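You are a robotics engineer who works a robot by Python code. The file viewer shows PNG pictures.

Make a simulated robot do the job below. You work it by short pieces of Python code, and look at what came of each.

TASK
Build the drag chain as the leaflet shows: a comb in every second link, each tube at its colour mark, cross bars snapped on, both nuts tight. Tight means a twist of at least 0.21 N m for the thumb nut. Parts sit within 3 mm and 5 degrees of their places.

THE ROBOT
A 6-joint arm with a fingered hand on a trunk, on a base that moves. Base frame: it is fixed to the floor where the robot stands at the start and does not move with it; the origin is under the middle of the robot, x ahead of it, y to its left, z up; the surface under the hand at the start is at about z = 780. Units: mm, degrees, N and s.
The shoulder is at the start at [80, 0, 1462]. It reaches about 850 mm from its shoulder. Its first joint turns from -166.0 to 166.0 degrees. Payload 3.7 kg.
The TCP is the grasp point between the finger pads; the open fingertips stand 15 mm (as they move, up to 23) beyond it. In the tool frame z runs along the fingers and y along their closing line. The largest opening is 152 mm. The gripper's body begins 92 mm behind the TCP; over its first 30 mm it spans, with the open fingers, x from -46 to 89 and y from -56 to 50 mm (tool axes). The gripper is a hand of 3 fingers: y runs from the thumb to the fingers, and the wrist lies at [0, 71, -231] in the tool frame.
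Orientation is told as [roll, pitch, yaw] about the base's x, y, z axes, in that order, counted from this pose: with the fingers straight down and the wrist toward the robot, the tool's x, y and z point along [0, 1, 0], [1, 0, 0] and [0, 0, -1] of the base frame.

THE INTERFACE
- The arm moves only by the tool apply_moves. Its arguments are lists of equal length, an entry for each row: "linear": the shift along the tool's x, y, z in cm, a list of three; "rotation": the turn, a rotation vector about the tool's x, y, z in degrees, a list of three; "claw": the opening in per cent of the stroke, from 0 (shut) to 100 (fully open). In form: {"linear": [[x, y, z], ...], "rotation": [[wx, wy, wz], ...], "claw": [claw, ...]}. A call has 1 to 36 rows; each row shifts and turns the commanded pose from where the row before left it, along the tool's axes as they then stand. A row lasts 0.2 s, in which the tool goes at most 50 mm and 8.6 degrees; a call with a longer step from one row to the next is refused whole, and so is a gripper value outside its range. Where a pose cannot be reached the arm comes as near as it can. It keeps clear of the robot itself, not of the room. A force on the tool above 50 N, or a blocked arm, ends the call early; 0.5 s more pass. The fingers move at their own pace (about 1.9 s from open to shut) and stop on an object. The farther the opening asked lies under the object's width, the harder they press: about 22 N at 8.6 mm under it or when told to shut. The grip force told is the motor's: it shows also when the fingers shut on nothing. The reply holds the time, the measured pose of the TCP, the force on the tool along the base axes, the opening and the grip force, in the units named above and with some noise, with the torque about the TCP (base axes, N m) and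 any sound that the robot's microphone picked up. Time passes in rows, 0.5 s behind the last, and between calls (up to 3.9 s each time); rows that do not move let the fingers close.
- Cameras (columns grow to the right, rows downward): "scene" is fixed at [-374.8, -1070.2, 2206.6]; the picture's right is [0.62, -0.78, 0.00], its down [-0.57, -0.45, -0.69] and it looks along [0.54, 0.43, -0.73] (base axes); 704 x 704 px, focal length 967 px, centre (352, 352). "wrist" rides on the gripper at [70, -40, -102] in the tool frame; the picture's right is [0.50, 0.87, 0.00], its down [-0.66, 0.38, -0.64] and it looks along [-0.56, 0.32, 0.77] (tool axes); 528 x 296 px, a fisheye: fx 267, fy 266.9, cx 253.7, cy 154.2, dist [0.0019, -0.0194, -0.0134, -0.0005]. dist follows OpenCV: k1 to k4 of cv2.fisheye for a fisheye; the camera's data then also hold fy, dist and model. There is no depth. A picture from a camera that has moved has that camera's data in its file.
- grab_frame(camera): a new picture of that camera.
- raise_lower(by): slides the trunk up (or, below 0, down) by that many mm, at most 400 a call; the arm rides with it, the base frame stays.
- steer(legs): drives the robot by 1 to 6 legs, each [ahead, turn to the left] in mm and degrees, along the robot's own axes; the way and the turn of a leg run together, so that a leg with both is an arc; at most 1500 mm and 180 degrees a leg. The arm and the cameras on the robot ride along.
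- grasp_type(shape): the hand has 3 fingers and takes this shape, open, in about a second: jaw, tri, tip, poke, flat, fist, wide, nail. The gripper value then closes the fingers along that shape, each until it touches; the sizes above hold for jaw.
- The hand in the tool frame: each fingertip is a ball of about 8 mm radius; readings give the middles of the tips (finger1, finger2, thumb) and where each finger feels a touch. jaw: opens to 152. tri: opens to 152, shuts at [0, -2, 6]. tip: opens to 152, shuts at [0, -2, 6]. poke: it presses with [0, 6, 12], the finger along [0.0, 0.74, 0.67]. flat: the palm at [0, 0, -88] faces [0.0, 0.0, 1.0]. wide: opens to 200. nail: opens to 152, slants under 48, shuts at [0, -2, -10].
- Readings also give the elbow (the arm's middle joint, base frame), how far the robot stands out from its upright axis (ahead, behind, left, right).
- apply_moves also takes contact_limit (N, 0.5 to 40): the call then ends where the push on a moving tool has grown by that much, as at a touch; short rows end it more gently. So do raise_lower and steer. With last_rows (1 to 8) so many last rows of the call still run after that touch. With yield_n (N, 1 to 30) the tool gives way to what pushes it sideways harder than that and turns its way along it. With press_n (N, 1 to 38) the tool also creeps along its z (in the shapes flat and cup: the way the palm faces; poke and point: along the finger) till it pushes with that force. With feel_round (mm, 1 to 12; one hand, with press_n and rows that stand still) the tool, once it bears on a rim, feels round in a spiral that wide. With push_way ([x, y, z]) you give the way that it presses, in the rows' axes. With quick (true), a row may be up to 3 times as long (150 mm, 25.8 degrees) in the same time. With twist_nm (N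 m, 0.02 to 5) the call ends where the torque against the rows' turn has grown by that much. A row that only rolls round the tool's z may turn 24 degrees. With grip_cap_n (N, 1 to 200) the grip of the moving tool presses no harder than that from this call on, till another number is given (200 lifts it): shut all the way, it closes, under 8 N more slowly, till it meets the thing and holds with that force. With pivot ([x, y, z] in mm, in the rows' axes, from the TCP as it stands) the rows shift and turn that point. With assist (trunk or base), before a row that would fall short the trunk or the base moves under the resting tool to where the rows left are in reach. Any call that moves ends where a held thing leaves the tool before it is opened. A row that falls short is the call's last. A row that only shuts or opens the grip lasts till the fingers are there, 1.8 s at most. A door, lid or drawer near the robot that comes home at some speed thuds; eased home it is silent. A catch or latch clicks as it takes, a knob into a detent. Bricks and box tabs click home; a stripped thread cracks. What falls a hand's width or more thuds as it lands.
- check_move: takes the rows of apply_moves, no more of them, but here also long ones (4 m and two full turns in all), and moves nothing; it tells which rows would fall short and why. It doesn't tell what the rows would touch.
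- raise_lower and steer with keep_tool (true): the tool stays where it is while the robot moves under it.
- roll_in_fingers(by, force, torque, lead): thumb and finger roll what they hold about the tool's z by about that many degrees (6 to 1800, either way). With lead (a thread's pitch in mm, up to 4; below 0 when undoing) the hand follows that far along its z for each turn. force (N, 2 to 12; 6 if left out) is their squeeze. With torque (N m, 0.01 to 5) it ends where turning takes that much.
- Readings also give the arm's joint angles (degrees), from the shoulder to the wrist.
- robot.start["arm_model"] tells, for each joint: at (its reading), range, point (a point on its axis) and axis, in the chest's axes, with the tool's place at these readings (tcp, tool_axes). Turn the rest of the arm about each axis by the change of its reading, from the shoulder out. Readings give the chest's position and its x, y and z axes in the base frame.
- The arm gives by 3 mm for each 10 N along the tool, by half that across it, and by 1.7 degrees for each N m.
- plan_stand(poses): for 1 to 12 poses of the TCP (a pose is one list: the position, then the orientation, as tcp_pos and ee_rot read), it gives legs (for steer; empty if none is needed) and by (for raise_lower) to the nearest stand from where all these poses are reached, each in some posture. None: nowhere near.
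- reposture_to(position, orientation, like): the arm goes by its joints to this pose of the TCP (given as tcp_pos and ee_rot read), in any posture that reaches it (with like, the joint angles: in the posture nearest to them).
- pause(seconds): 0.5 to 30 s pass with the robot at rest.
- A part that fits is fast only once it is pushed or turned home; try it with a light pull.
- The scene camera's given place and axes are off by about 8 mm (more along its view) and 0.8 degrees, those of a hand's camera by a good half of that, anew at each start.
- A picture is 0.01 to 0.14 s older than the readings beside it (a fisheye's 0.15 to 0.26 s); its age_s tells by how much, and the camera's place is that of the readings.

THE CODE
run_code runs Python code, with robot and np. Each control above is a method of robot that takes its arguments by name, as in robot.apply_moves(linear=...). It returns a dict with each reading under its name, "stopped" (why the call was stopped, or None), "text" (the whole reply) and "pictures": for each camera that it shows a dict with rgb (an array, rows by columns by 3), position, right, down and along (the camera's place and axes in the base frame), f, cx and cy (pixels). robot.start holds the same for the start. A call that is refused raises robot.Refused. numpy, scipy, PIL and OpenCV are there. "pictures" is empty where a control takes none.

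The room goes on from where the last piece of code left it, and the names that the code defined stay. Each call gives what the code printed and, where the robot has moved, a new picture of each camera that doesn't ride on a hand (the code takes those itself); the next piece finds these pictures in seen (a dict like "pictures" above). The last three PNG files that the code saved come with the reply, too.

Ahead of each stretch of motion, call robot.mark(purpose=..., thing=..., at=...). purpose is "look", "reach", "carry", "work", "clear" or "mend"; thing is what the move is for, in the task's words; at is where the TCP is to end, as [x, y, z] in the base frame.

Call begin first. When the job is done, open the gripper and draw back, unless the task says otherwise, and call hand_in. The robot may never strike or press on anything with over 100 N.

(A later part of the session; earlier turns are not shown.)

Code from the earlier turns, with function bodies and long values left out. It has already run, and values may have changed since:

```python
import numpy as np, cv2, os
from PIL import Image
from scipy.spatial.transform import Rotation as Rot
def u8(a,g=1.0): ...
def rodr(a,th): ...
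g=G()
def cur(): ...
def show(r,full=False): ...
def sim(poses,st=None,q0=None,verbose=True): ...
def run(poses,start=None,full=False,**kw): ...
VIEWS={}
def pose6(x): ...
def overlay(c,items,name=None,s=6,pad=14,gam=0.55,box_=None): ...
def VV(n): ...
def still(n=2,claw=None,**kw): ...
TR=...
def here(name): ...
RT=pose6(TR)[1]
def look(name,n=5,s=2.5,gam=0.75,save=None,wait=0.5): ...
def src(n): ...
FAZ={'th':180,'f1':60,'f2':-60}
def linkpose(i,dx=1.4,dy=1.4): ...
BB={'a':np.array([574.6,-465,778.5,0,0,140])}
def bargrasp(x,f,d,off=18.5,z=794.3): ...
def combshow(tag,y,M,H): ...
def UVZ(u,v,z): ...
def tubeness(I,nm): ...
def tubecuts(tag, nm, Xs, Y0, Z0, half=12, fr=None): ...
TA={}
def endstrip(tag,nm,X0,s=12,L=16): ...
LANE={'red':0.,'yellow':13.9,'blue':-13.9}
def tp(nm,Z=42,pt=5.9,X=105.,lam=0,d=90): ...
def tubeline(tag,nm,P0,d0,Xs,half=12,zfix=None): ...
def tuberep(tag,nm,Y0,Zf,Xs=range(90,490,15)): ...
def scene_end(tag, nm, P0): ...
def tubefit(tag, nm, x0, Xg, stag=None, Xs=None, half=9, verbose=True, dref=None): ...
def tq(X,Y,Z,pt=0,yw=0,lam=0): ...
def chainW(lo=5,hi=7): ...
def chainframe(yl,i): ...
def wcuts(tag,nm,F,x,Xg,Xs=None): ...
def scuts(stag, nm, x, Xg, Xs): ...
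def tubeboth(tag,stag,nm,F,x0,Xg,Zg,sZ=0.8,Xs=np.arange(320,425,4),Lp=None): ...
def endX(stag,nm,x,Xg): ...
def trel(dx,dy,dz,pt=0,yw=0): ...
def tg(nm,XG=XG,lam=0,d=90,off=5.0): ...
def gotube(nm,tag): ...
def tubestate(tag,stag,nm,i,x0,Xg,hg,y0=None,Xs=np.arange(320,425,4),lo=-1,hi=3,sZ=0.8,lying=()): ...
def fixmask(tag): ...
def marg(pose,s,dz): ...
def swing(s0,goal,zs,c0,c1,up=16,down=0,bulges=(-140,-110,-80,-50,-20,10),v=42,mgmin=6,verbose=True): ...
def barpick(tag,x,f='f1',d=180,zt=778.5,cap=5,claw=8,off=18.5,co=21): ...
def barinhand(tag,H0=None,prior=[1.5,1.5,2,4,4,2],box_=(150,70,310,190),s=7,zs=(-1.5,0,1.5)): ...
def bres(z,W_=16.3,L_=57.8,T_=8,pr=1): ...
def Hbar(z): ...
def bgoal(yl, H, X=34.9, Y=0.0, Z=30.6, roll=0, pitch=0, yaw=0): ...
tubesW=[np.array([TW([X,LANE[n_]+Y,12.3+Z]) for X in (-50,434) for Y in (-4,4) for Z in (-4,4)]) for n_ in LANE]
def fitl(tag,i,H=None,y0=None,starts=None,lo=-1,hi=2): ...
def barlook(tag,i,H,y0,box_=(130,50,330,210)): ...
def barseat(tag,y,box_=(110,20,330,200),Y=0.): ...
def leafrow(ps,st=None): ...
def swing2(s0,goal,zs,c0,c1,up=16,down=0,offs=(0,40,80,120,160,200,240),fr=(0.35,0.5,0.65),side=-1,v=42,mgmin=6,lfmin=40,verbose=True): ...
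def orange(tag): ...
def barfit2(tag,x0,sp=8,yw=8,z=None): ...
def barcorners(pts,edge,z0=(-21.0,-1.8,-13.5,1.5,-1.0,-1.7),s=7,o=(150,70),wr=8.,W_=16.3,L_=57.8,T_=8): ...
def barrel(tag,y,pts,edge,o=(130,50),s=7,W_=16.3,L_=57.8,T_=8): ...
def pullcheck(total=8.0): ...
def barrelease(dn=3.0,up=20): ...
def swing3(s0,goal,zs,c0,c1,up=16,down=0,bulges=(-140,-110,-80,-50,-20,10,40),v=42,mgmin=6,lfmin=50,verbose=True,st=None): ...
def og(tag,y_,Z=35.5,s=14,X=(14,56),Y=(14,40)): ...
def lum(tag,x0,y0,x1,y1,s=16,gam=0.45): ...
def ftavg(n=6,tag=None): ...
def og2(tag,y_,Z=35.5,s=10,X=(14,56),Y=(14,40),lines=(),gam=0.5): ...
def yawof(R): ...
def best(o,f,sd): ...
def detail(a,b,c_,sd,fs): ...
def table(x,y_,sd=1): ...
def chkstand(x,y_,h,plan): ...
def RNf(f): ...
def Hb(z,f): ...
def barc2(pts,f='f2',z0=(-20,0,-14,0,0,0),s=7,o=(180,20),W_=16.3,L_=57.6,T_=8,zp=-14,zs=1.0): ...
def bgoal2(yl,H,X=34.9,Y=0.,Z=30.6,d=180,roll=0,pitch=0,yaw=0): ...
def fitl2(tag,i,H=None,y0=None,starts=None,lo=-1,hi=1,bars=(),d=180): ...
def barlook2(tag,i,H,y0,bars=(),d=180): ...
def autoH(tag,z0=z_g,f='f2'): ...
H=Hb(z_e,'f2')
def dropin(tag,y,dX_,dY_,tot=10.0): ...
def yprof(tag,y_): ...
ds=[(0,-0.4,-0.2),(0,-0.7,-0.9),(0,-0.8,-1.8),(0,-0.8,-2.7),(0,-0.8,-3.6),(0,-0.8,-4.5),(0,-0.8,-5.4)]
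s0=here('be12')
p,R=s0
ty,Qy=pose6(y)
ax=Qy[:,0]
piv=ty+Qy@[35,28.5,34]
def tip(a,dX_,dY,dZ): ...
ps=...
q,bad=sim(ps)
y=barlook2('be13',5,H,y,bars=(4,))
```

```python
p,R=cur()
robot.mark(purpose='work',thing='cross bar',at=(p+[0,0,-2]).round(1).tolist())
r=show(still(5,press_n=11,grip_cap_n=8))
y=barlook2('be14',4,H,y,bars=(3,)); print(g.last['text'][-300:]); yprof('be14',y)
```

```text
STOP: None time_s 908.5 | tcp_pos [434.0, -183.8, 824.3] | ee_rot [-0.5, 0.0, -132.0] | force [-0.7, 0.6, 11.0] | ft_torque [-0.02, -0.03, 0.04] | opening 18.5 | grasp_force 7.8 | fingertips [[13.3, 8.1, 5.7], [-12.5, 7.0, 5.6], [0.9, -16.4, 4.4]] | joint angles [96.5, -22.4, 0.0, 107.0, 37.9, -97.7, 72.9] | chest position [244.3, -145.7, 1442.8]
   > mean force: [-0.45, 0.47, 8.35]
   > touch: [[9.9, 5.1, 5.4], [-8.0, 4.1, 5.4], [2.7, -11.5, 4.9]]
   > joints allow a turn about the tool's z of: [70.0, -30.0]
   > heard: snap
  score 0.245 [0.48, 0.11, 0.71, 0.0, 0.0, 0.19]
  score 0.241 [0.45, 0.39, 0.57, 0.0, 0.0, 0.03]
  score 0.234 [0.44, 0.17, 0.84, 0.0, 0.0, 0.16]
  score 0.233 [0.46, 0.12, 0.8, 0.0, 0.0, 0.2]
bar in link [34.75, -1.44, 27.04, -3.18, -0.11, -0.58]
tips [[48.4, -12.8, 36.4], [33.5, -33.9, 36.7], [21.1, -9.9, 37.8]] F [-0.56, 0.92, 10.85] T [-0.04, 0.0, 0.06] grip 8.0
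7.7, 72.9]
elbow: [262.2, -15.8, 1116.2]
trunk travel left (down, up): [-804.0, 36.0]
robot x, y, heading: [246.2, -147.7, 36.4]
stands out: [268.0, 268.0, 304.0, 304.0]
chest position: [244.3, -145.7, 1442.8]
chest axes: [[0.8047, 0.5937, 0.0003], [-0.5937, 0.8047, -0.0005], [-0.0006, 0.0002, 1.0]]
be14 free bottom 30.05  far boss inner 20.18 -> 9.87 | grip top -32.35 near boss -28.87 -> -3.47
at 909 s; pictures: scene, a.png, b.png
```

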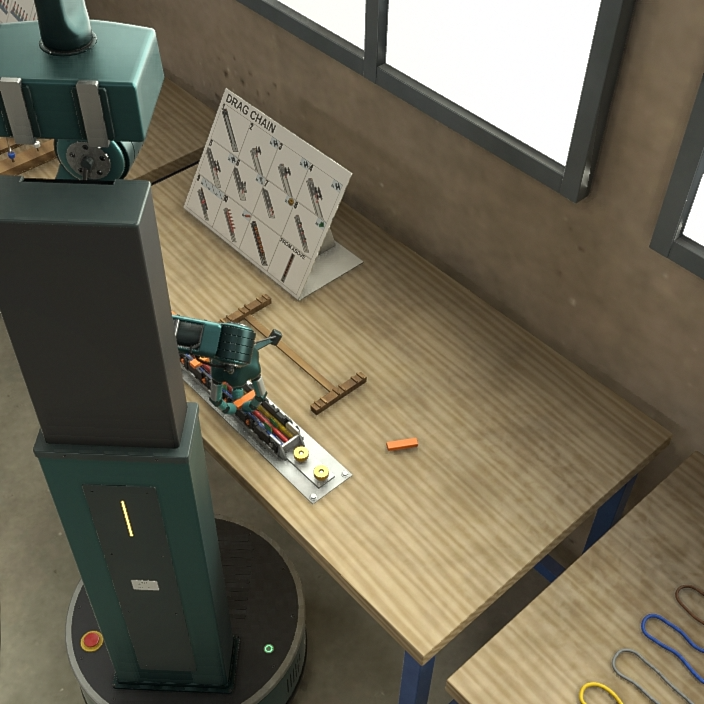

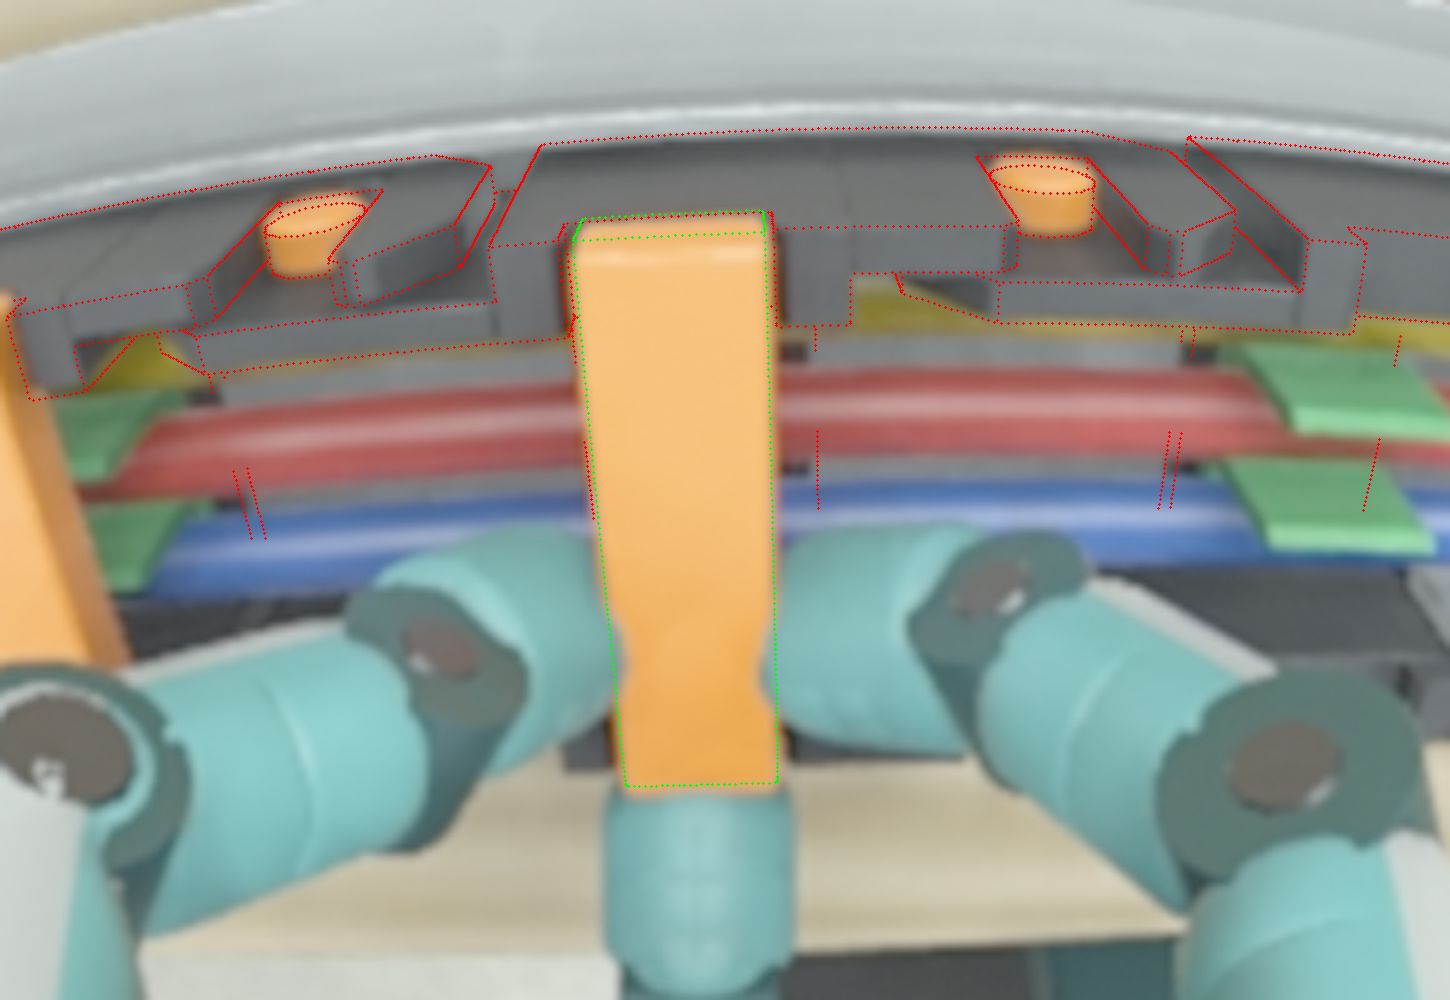

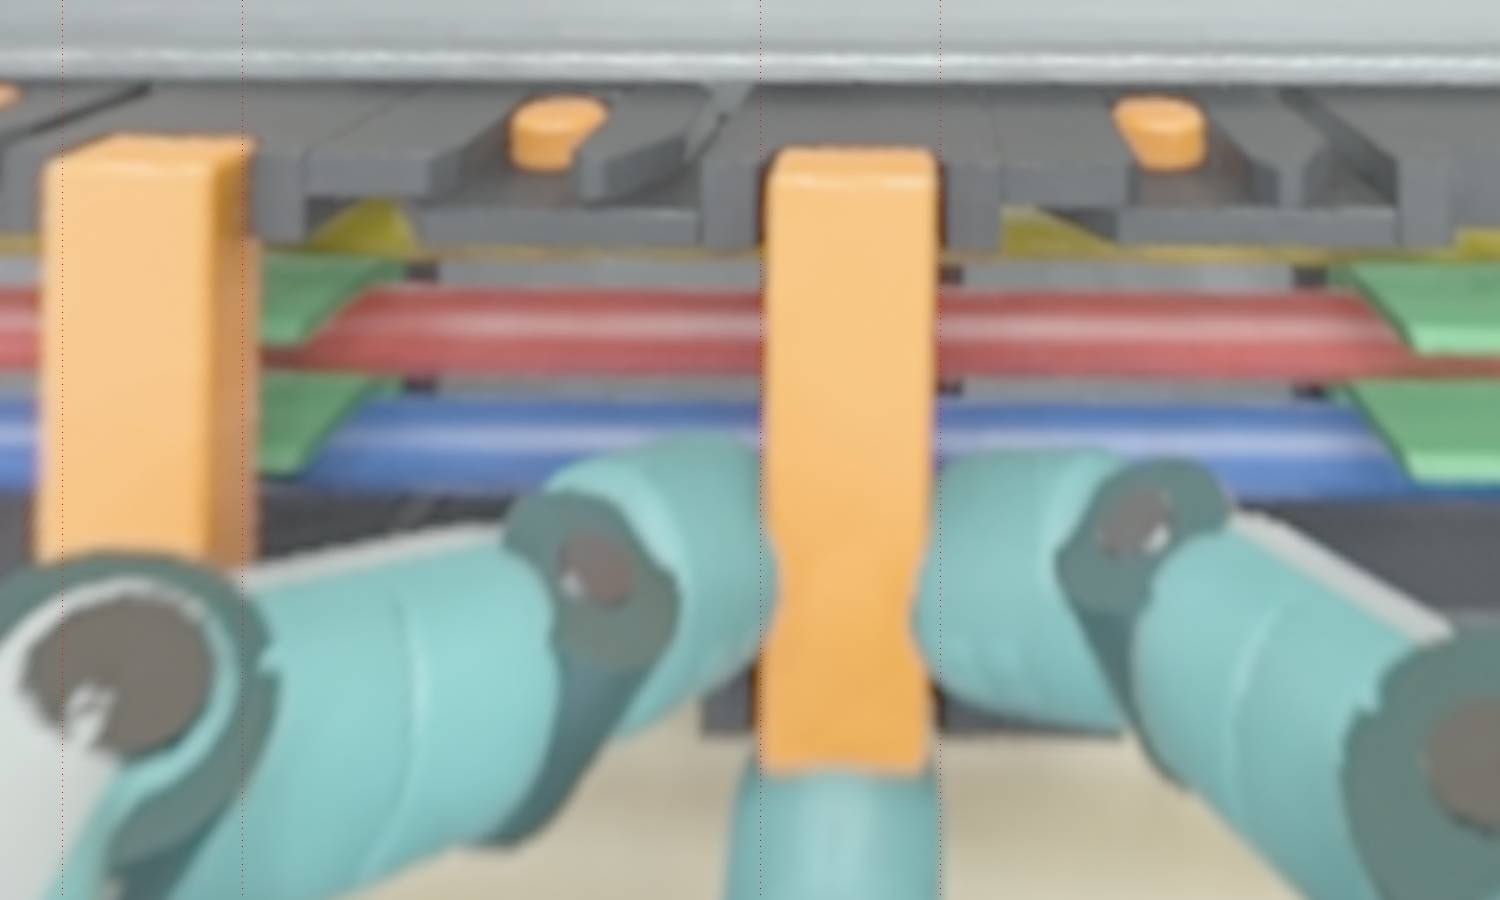

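```python
p,R=cur()
robot.mark(purpose='work',thing='cross bar',at=(p+[0,0,5]).round(1).tolist())
r=pullcheck(6.7)
y=barlook2('be15',4,H,y,bars=(3,)); yprof('be15',y)
```

```text
STOP: None time_s 911.1 | tcp_pos [435.5, -183.5, 827.7] | ee_rot [-0.6, 0.0, -132.1] | force [-0.2, 0.7, -0.6] | ft_torque [-0.01, 0.02, 0.0] | opening 18.5 | grasp_force 5.9 | fingertips [[14.2, 8.1, 6.7], [-12.7, 8.2, 6.4], [0.2, -17.6, 4.5]] | joint angles [96.4, -22.5, 0.0, 107.9, 38.0, -98.3, 73.6] | chest position [244.9, -146.4, 1443.1]
   > mean force: [-0.12, 0.95, -0.87]
   > touch: [[10.6, 4.6, 5.8], [-6.0, 4.1, 6.1], [2.3, -10.5, 6.1]]
   > joints allow a turn about the tool's z of: [70.0, -30.0]
  score 0.233 [-0.17, -0.37, -0.39, 0.0, 0.0, -0.16]
  score 0.229 [-0.25, 0.24, -0.7, 0.0, 0.0, -0.52]
  score 0.227 [-0.26, -0.03, -0.69, 0.0, 0.0, -0.34]
  score 0.227 [-0.23, -0.05, -0.68, 0.0, 0.0, -0.34]
bar in link [34.99, -1.04, 30.13, -3.36, -0.02, -0.62]
tips [[49.2, -12.3, 38.9], [35.0, -34.6, 40.4], [20.0, -9.4, 40.9]] F [0.39, 0.18, -0.79] T [0.01, 0.03, 0.07] grip 5.7
be15 free bottom 30.25  far boss inner 20.23 -> 10.02 | grip top -32.72 near boss -29.42 -> -3.30
at 912 s; pictures: scene, a.png, b.png
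```

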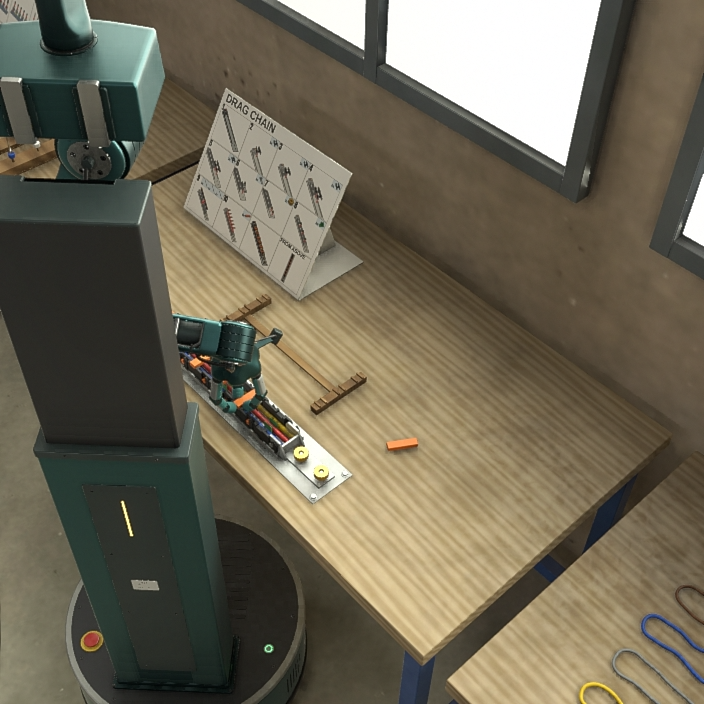

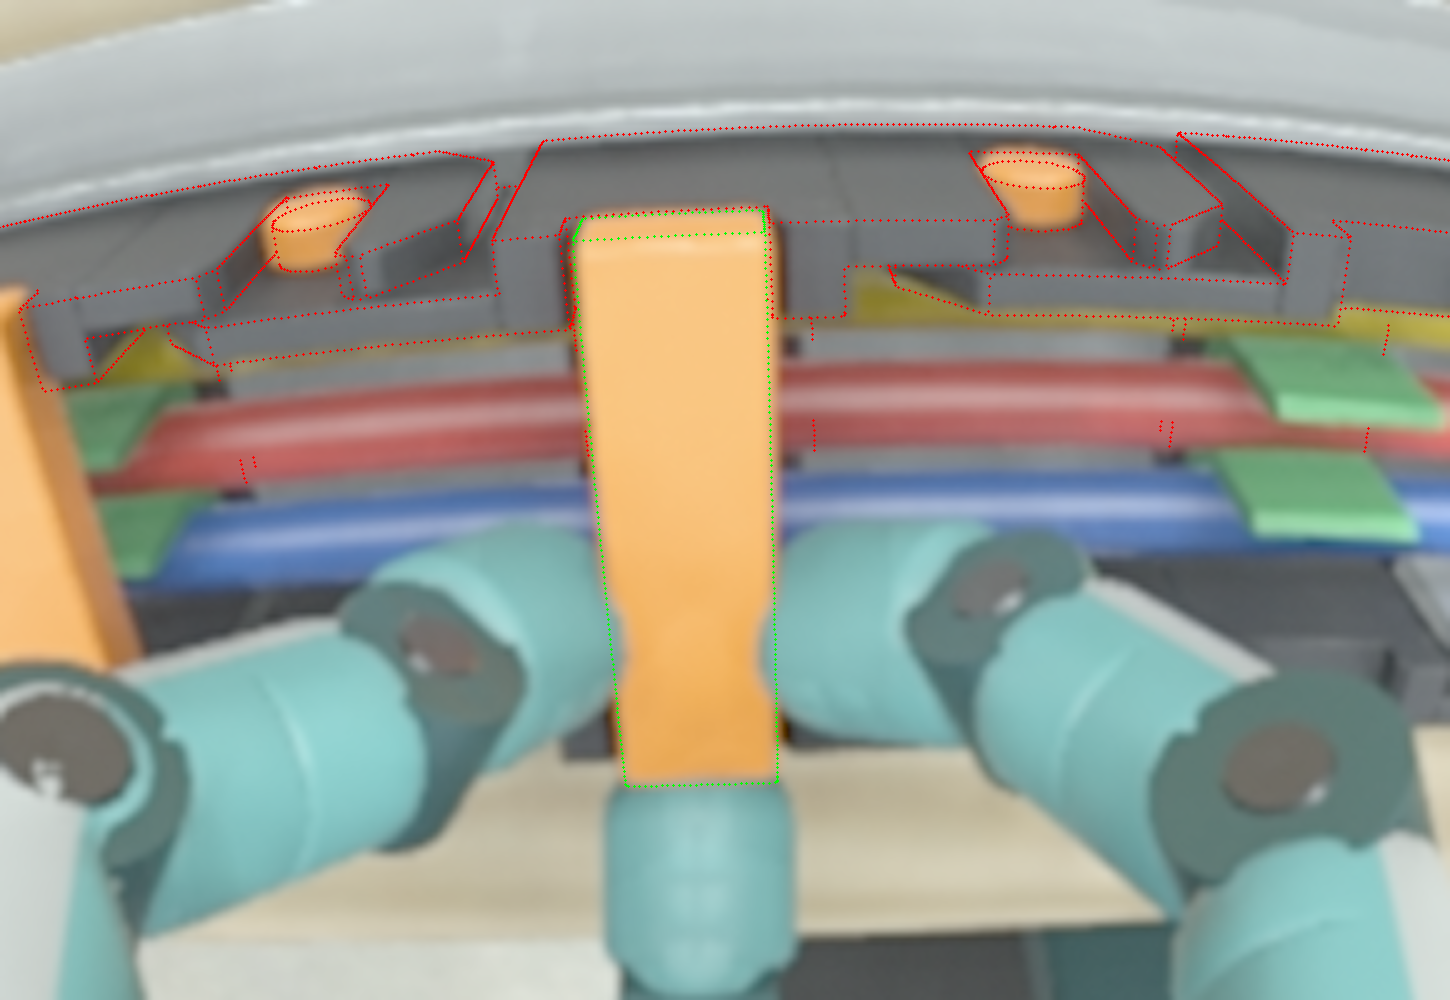

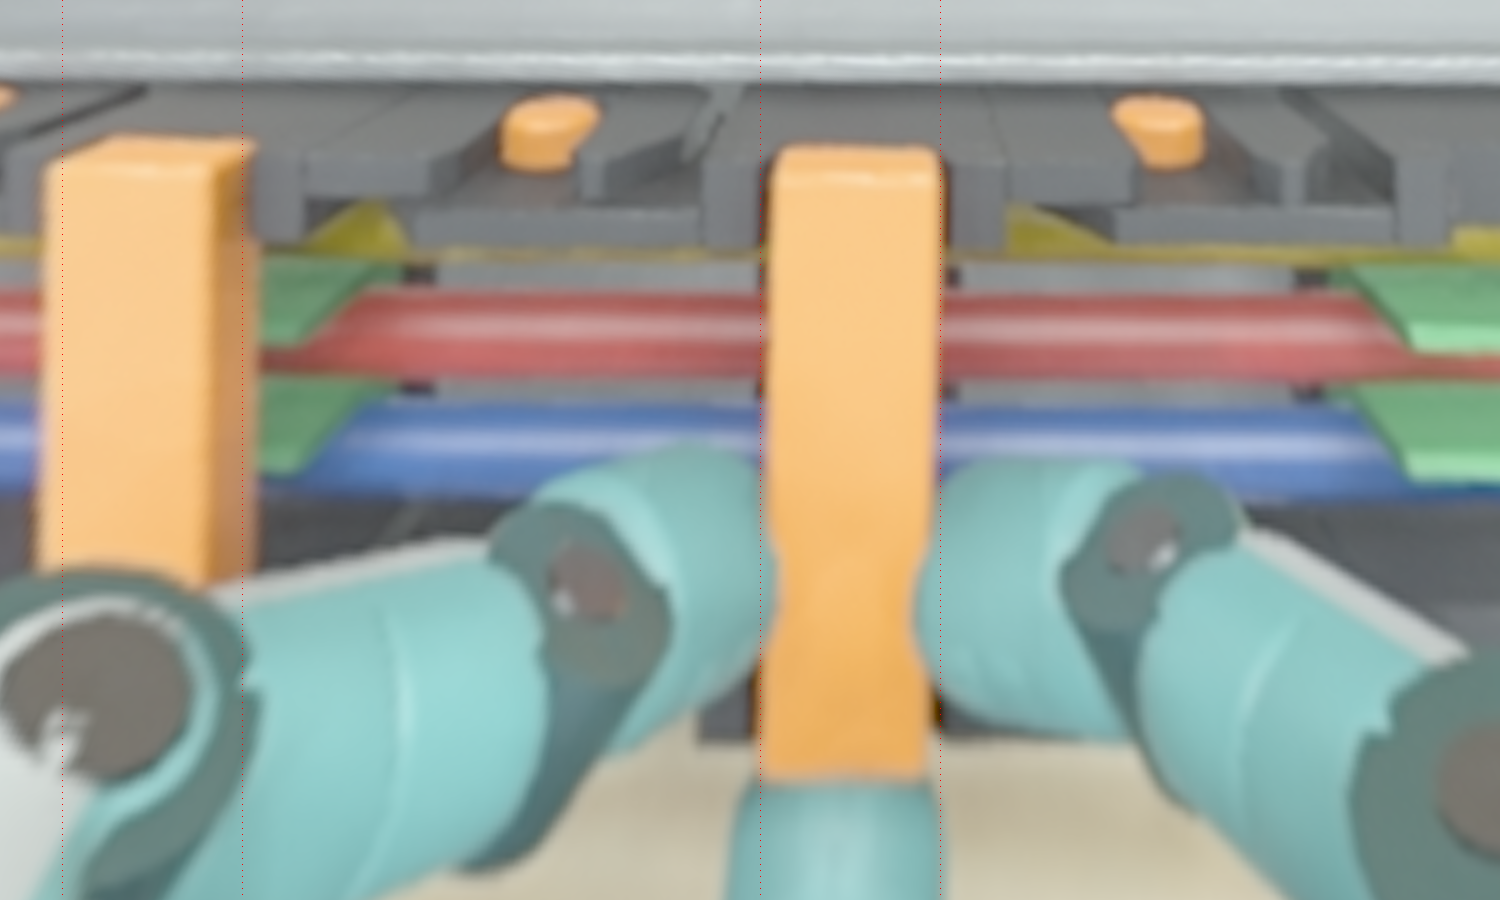

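```python
r=barrelease(1.8,up=16)
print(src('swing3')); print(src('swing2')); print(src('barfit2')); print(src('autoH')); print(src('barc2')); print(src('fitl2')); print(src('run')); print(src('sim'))
print(BB, FAZ)
```

```text
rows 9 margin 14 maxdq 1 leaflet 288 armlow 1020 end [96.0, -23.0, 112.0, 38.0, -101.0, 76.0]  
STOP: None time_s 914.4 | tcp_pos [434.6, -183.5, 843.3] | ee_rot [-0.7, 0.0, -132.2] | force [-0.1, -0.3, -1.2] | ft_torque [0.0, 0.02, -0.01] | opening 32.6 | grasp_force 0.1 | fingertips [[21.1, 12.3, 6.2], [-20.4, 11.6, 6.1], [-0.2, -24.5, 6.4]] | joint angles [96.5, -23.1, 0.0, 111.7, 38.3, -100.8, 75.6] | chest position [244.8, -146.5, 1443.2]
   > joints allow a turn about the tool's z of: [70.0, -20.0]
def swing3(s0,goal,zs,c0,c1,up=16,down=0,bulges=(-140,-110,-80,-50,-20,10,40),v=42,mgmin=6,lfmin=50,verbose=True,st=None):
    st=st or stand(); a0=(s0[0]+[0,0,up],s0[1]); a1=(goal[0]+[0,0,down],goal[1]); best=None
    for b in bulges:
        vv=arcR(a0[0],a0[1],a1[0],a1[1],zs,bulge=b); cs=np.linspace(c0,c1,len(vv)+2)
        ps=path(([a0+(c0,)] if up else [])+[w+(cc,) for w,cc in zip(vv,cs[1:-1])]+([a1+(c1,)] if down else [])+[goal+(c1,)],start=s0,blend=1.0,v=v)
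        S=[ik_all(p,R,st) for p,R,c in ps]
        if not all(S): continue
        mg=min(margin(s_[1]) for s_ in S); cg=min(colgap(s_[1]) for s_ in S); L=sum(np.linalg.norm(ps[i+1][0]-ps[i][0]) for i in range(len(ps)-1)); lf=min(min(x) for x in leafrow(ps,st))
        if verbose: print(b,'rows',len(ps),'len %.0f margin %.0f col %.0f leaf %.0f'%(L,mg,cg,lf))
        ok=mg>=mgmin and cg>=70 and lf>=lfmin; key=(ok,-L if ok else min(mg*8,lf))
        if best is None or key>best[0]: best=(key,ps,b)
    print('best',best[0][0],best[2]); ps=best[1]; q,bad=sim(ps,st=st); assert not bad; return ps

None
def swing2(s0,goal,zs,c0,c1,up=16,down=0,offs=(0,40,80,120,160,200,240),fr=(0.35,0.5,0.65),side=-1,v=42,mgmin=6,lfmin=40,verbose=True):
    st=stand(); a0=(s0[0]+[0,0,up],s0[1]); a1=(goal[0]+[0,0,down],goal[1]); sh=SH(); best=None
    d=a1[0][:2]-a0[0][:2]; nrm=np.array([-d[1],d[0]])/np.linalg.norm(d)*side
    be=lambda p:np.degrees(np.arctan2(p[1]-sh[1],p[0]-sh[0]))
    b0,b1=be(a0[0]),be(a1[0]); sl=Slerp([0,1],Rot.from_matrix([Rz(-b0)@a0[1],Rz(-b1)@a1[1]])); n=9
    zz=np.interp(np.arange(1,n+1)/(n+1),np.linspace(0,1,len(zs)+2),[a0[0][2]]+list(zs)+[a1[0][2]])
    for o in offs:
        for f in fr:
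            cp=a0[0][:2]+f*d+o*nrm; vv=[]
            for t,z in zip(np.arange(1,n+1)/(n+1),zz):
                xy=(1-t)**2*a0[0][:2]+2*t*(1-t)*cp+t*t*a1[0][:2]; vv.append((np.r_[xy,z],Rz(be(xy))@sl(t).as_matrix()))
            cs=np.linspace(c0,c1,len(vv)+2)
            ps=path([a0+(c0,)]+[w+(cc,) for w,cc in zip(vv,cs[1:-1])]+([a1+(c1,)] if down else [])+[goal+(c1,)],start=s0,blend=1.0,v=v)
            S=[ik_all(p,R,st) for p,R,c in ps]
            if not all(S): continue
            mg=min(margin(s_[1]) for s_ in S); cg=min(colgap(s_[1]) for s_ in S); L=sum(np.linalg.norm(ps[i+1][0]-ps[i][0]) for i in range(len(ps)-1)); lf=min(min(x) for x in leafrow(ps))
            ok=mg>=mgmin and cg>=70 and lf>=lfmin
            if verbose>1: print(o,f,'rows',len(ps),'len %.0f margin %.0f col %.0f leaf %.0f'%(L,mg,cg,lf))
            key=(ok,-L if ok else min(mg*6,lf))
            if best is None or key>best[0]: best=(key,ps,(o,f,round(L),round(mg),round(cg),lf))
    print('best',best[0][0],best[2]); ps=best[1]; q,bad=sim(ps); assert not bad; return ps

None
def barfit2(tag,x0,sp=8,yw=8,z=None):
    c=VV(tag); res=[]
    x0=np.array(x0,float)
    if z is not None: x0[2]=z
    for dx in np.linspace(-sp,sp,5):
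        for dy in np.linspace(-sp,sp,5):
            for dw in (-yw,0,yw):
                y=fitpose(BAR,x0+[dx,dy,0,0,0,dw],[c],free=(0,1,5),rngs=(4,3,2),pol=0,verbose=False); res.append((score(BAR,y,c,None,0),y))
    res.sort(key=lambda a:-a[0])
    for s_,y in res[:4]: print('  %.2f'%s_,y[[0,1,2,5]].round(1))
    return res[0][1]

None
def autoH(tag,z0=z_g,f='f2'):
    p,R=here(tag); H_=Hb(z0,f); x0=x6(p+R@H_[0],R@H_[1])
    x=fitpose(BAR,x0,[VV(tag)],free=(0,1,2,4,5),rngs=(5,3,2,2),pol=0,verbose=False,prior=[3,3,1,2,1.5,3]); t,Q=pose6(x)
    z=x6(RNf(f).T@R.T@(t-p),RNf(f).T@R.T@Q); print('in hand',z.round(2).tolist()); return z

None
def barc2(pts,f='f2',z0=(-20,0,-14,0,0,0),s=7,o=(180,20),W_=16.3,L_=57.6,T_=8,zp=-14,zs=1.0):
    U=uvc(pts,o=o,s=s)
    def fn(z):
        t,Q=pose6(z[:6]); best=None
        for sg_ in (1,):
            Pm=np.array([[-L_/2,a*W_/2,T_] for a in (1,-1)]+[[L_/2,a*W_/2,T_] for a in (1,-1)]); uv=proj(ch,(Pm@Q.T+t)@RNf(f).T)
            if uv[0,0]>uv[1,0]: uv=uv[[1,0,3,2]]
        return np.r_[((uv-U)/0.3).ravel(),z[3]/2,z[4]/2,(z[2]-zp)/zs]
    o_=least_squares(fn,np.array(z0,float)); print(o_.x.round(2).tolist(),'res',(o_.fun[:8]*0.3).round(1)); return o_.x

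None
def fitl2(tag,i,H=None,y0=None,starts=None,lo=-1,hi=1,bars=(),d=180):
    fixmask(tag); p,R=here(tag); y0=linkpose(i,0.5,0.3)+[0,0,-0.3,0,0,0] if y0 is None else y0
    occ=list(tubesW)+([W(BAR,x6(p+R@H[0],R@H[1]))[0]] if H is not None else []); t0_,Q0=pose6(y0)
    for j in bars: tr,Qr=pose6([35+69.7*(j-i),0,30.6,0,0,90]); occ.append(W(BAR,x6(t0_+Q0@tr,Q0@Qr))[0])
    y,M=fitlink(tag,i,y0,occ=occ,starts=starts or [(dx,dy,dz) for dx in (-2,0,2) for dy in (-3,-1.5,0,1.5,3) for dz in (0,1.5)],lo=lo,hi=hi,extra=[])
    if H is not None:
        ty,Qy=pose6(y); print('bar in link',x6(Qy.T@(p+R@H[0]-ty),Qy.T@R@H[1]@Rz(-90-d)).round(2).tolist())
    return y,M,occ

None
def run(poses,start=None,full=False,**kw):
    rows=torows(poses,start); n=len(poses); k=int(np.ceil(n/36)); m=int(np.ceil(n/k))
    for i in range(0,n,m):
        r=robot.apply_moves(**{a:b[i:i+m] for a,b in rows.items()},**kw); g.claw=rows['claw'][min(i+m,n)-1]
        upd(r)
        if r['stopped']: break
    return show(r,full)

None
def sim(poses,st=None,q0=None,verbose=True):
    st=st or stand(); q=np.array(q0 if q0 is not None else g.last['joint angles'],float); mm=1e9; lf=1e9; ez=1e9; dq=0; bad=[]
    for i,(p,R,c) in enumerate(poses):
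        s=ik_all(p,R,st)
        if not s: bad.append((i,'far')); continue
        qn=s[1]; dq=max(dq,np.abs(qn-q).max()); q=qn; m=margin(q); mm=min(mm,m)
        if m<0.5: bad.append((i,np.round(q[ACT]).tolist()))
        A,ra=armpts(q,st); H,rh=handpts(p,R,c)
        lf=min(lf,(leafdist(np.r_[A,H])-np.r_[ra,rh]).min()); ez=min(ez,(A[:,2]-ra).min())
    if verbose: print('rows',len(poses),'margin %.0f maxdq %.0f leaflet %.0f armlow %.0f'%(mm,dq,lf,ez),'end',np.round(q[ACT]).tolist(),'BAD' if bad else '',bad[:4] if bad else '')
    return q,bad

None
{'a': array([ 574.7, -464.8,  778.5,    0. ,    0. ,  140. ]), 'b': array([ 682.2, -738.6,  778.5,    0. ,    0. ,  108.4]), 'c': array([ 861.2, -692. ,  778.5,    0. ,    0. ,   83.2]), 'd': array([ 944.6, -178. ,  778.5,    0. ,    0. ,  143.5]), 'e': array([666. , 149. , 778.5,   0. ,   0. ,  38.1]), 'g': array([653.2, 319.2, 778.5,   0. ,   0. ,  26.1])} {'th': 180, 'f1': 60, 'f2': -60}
at 914 s; pictures: scene
```

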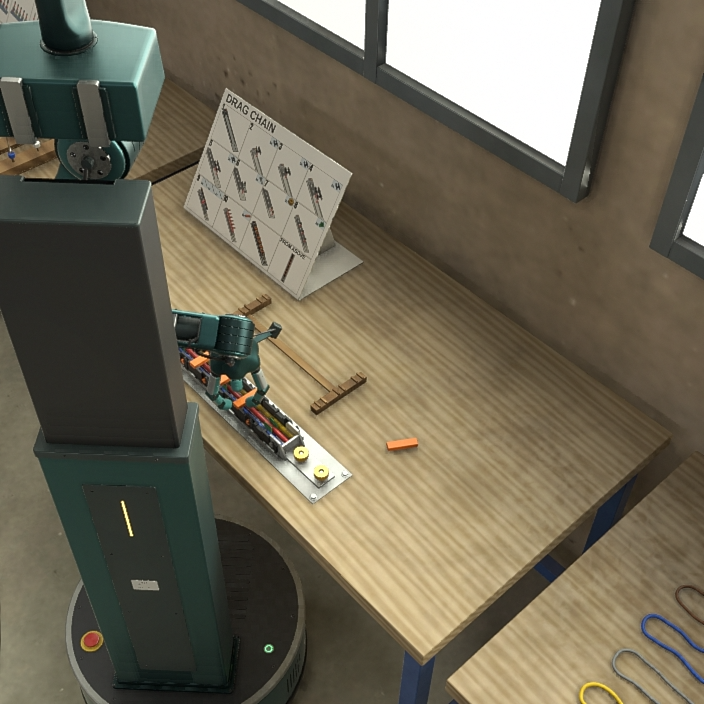

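```python
c=look('be16'); print(g.last.get('mean force'))
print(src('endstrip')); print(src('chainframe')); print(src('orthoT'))
Image.fromarray(VIEWS['be16']['rgb']).resize((1584,888),Image.BICUBIC).save('a.png')
```

```text
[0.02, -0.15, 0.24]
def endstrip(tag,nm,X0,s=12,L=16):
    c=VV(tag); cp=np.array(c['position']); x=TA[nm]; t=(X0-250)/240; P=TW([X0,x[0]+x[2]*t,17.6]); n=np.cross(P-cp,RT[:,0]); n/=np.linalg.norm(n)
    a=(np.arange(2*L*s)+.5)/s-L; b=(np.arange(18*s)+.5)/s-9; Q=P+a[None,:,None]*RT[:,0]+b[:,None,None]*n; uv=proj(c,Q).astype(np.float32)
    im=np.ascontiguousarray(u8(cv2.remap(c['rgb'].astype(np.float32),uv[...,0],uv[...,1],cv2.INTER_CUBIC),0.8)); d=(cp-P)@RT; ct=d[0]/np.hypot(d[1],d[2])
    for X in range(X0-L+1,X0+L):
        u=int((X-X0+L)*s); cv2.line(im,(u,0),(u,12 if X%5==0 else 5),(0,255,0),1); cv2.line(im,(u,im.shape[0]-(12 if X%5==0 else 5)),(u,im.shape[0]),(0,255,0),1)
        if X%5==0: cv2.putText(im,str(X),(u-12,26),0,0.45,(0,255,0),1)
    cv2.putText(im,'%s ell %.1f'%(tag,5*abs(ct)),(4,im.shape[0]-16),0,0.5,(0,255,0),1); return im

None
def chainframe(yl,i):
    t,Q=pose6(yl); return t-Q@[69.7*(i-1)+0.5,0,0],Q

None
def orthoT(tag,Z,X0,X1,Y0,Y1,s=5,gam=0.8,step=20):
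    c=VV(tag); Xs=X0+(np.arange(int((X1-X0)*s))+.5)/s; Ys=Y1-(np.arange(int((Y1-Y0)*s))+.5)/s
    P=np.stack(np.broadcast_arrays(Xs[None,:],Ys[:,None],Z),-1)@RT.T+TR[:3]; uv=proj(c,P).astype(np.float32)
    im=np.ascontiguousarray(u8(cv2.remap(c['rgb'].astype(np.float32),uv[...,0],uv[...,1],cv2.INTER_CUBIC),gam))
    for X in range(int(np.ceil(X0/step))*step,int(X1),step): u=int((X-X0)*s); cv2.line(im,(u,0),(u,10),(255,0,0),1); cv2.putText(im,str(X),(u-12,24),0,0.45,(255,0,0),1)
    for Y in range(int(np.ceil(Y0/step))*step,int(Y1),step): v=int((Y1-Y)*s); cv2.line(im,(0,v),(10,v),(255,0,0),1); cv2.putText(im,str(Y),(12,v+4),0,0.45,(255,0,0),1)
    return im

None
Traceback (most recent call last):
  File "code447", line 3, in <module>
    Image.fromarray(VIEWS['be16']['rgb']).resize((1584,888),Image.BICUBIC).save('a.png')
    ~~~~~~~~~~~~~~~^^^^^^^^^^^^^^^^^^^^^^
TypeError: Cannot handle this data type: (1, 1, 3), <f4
at 915 s; pictures: scene
```

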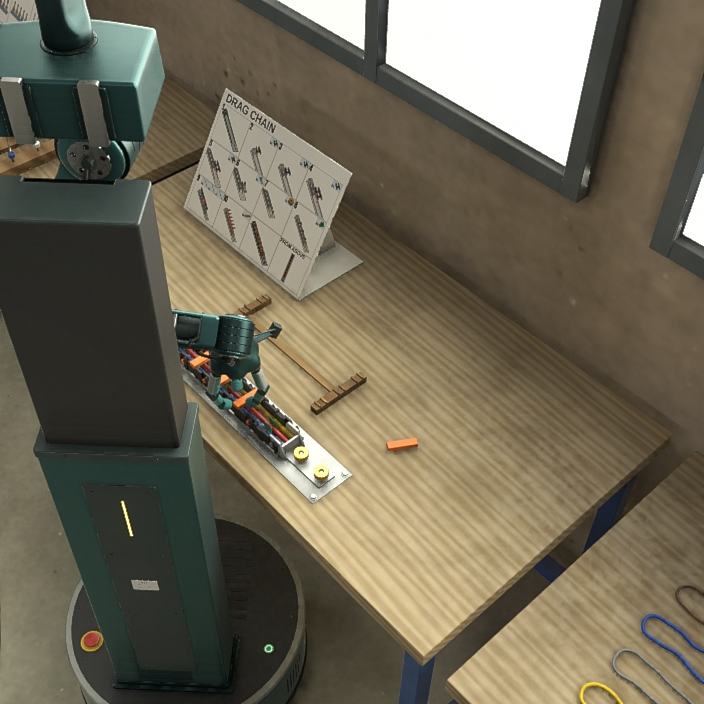

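```python
Image.fromarray(u8(VIEWS['be16']['rgb'],0.8)).resize((1584,888),Image.BICUBIC).save('a.png')
s0=here('be16'); G=bargrasp(BB['a'],'f2',0,off=16.3,z=779+15.8)
print(G[0],Rot.from_matrix(G[1]).as_euler('xyz',degrees=True))
ps=swing3(s0,(G[0]+[0,0,28],G[1]),[862,868,866,858,845],21,21,up=8,bulges=(-20,0,20,40,60,90))
for p_,R_,c_ in ps: print(p_.round(0), ((p_-TR[:3])@RT).round(0), round(np.degrees(np.arctan2(R_[1,1],R_[0,1]))))
```

```text
[ 562.2 -454.3  794.8] [180.   0. -70.]
-20 rows 9 len 297 margin 14 col 108 leaf 291
0 rows 9 len 300 margin 14 col 108 leaf 286
20 rows 9 len 303 margin 14 col 109 leaf 282
40 rows 10 len 310 margin 14 col 110 leaf 279
60 rows 10 len 316 margin 14 col 111 leaf 276
90 rows 10 len 331 margin 14 col 112 leaf 272
best True -20
rows 9 margin 14 maxdq 14 leaflet 291 armlow 1022 end [100.0, 25.0, 51.0, 41.0, -76.0, 86.0]  
[ 444. -193.  850.] [322. -11.  67.] -134
[ 464. -221.  862.] [346.  14.  80.] -138
[ 486. -255.  866.] [375.  41.  84.] -142
[ 506. -290.  865.] [408.  66.  82.] -146
[ 522. -327.  859.] [441.  89.  77.] -150
[ 537. -364.  852.] [476. 109.  69.] -153
[ 549. -402.  841.] [511. 127.  59.] -156
[ 558. -439.  828.] [545. 143.  46.] -159
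[ 562. -454.  823.] [560. 149.  40.] -160
at 915 s; pictures: a.png
```

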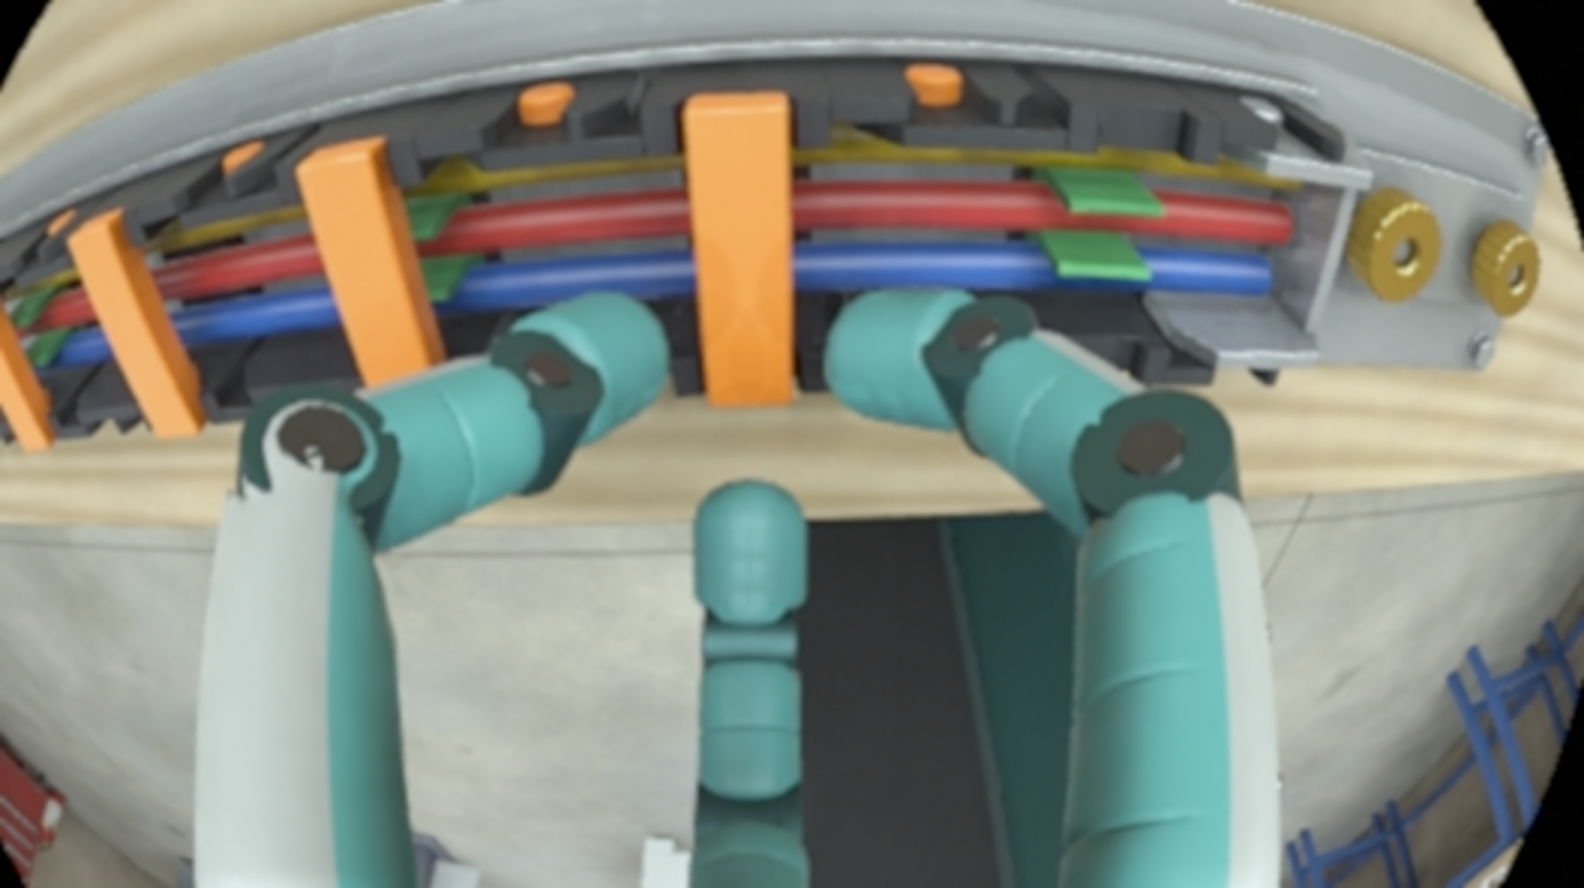

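```python
y6,M6,occ=fitl2('be16',5,None,y0=None,bars=(3,4))
y5,M5,occ5=fitl2('be16',4,None,y0=y,bars=(3,4))
print(y6,y5, (y6[:3]-TR[:3])@RT, (y5[:3]-TR[:3])@RT, linkpose(5,0.5,0.3))
overlay(VV('be16'),[(M6,pose6(y6),occ)],'a.png',s=6,box_=(240,0,500,160))
Image.fromarray(np.vstack([endstrip('be16',n,432,s=24) for n in TA])).save('b.png'); print(TA)
```

```text
score 0.267 [-0.95, -0.62, -0.65, 0.0, 0.0, -0.08]
  score 0.267 [-0.97, -0.59, -0.5, 0.0, 0.0, -0.1]
  score 0.266 [-0.94, -0.6, -0.52, 0.0, 0.0, -0.1]
  score 0.266 [-1.02, -0.62, -0.68, 0.0, 0.0, -0.07]
  score 0.275 [-1.41, 0.44, -1.29, 0.0, 0.0, -0.36]
  score 0.273 [-1.4, 0.44, -1.27, 0.0, 0.0, -0.37]
  score 0.273 [-1.41, 0.44, -1.32, 0.0, 0.0, -0.36]
  score 0.271 [-1.38, 0.41, -1.09, 0.0, 0.0, -0.35]
[ 460.9 -151.9  781.5    0.     0.   -99.5] [ 460.9 -151.8  781.5    0.     0.   -99.5] [278.4  -0.3  -1. ] [278.3  -0.3  -1. ] [ 461.4 -152.9  782.5    0.     0.   -99.4]
{'red': array([109.4,  17.8,   0.3,  -0.6,  -0.6]), 'yellow': array([157.3,  17. ,   0.6,  -0.2,   0.6]), 'blue': array([205.3,  18. ,   0.4,  -0.4,  -0.7])}
at 915 s; pictures: a.png, b.png
```

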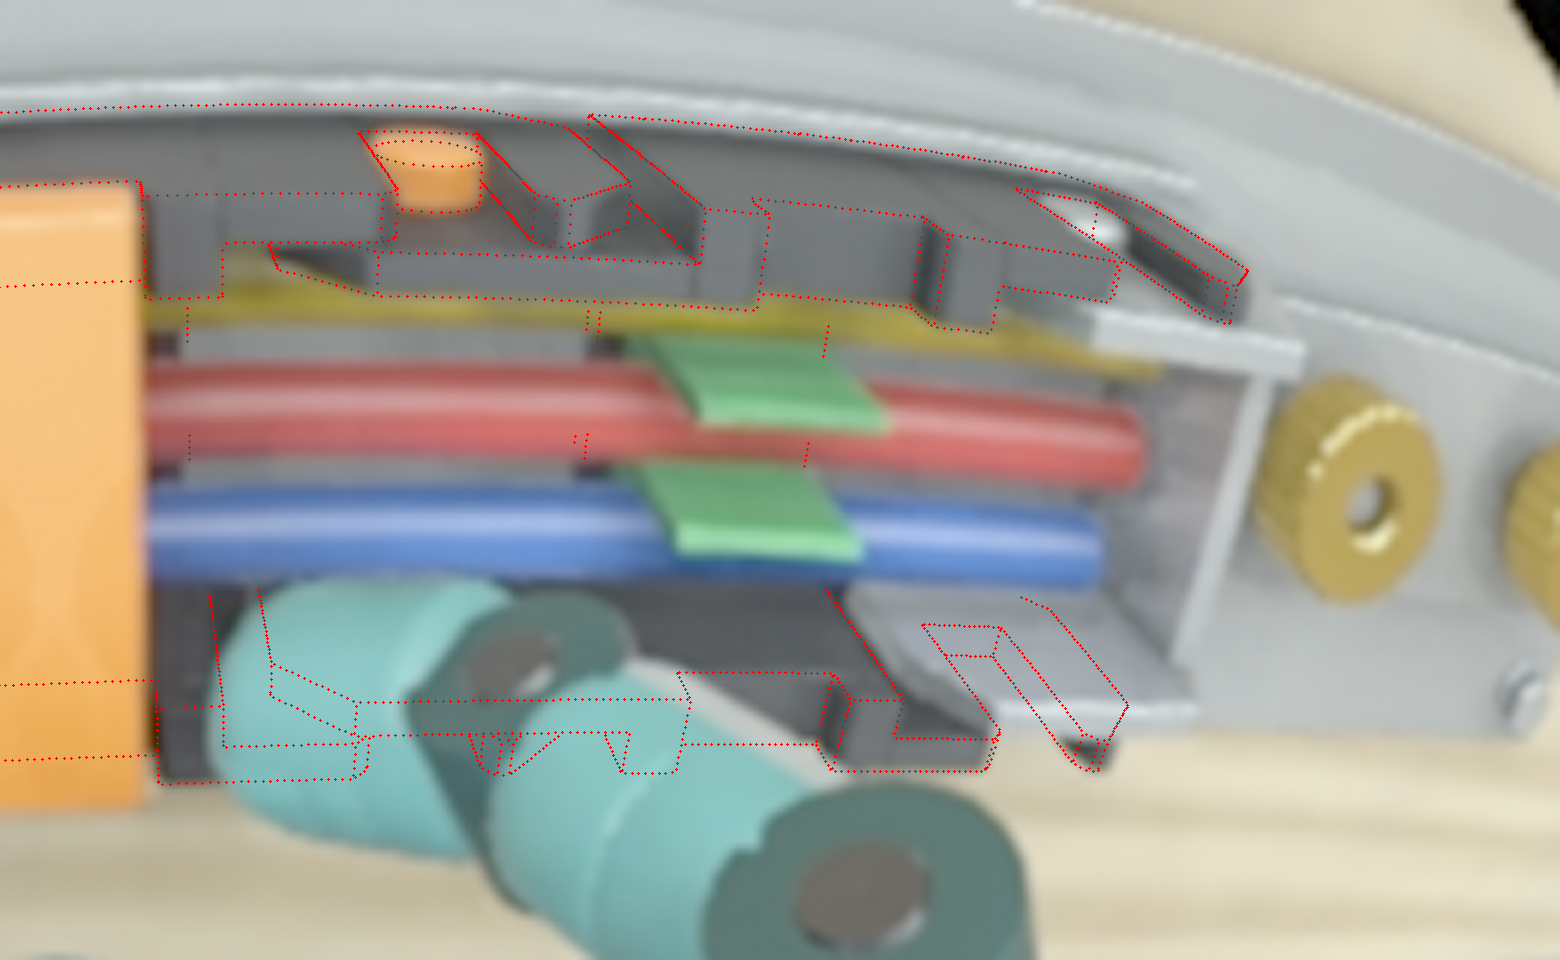

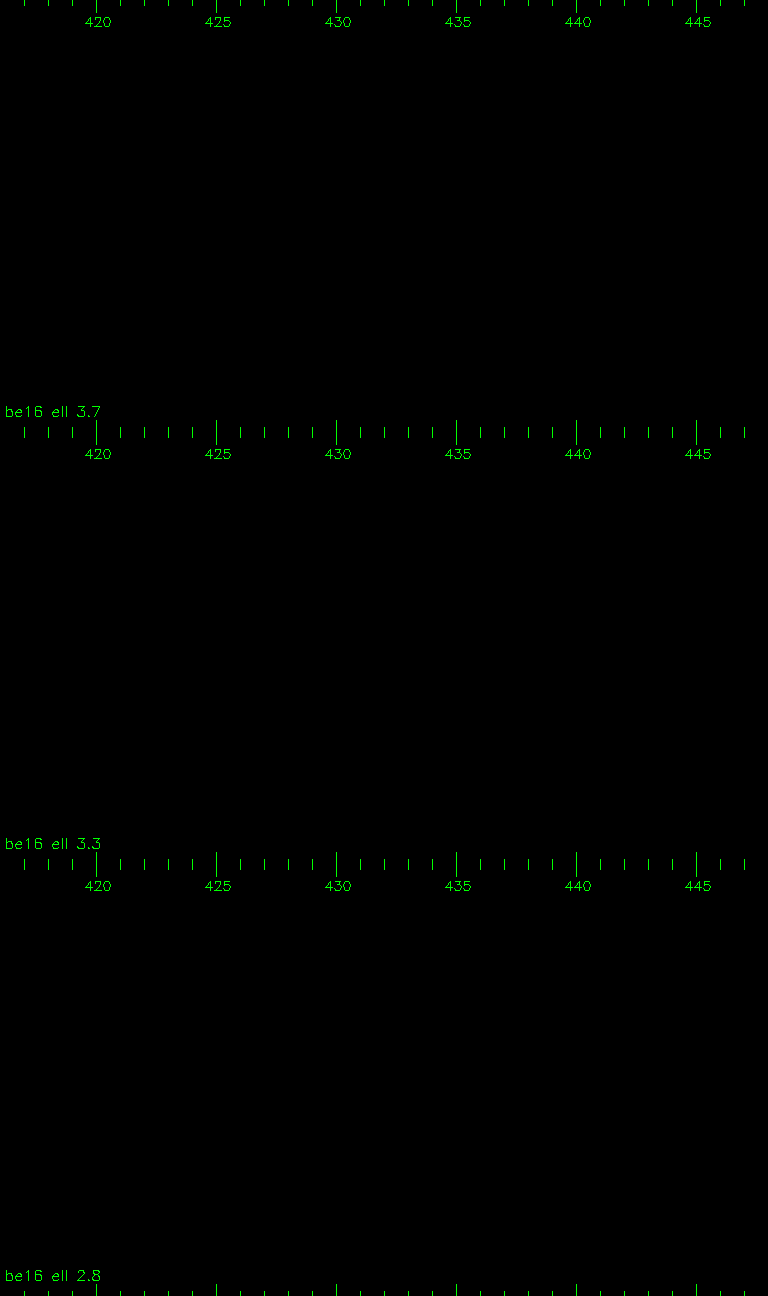

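```python
print(LANE); 
for t_ in tubesW: 
    try: print(type(t_), (np.array(t_[0]) if isinstance(t_,tuple) else t_))
    except Exception as ex: print(ex)
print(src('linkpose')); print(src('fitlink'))
```

```text
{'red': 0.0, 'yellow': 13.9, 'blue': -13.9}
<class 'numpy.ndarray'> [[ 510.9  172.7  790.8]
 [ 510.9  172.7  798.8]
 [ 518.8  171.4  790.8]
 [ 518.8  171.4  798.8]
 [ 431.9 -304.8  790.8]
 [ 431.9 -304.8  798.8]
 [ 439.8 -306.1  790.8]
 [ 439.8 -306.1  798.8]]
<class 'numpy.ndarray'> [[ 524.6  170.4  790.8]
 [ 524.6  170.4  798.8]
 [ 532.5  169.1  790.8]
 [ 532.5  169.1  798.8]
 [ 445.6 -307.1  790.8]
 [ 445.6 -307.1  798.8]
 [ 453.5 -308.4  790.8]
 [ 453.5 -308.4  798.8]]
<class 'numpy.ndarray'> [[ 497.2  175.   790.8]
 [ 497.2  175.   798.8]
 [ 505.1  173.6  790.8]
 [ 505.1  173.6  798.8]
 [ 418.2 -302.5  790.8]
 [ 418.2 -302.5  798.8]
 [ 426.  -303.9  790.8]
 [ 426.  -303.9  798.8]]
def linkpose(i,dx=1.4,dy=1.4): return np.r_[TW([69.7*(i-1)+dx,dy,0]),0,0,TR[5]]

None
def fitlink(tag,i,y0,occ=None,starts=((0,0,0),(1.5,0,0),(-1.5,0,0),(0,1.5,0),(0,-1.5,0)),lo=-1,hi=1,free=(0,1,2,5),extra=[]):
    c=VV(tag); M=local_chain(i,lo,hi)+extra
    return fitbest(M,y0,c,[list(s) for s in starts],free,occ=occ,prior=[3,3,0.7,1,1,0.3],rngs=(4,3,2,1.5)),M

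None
at 915 s; pictures: none, as the robot has not moved
```

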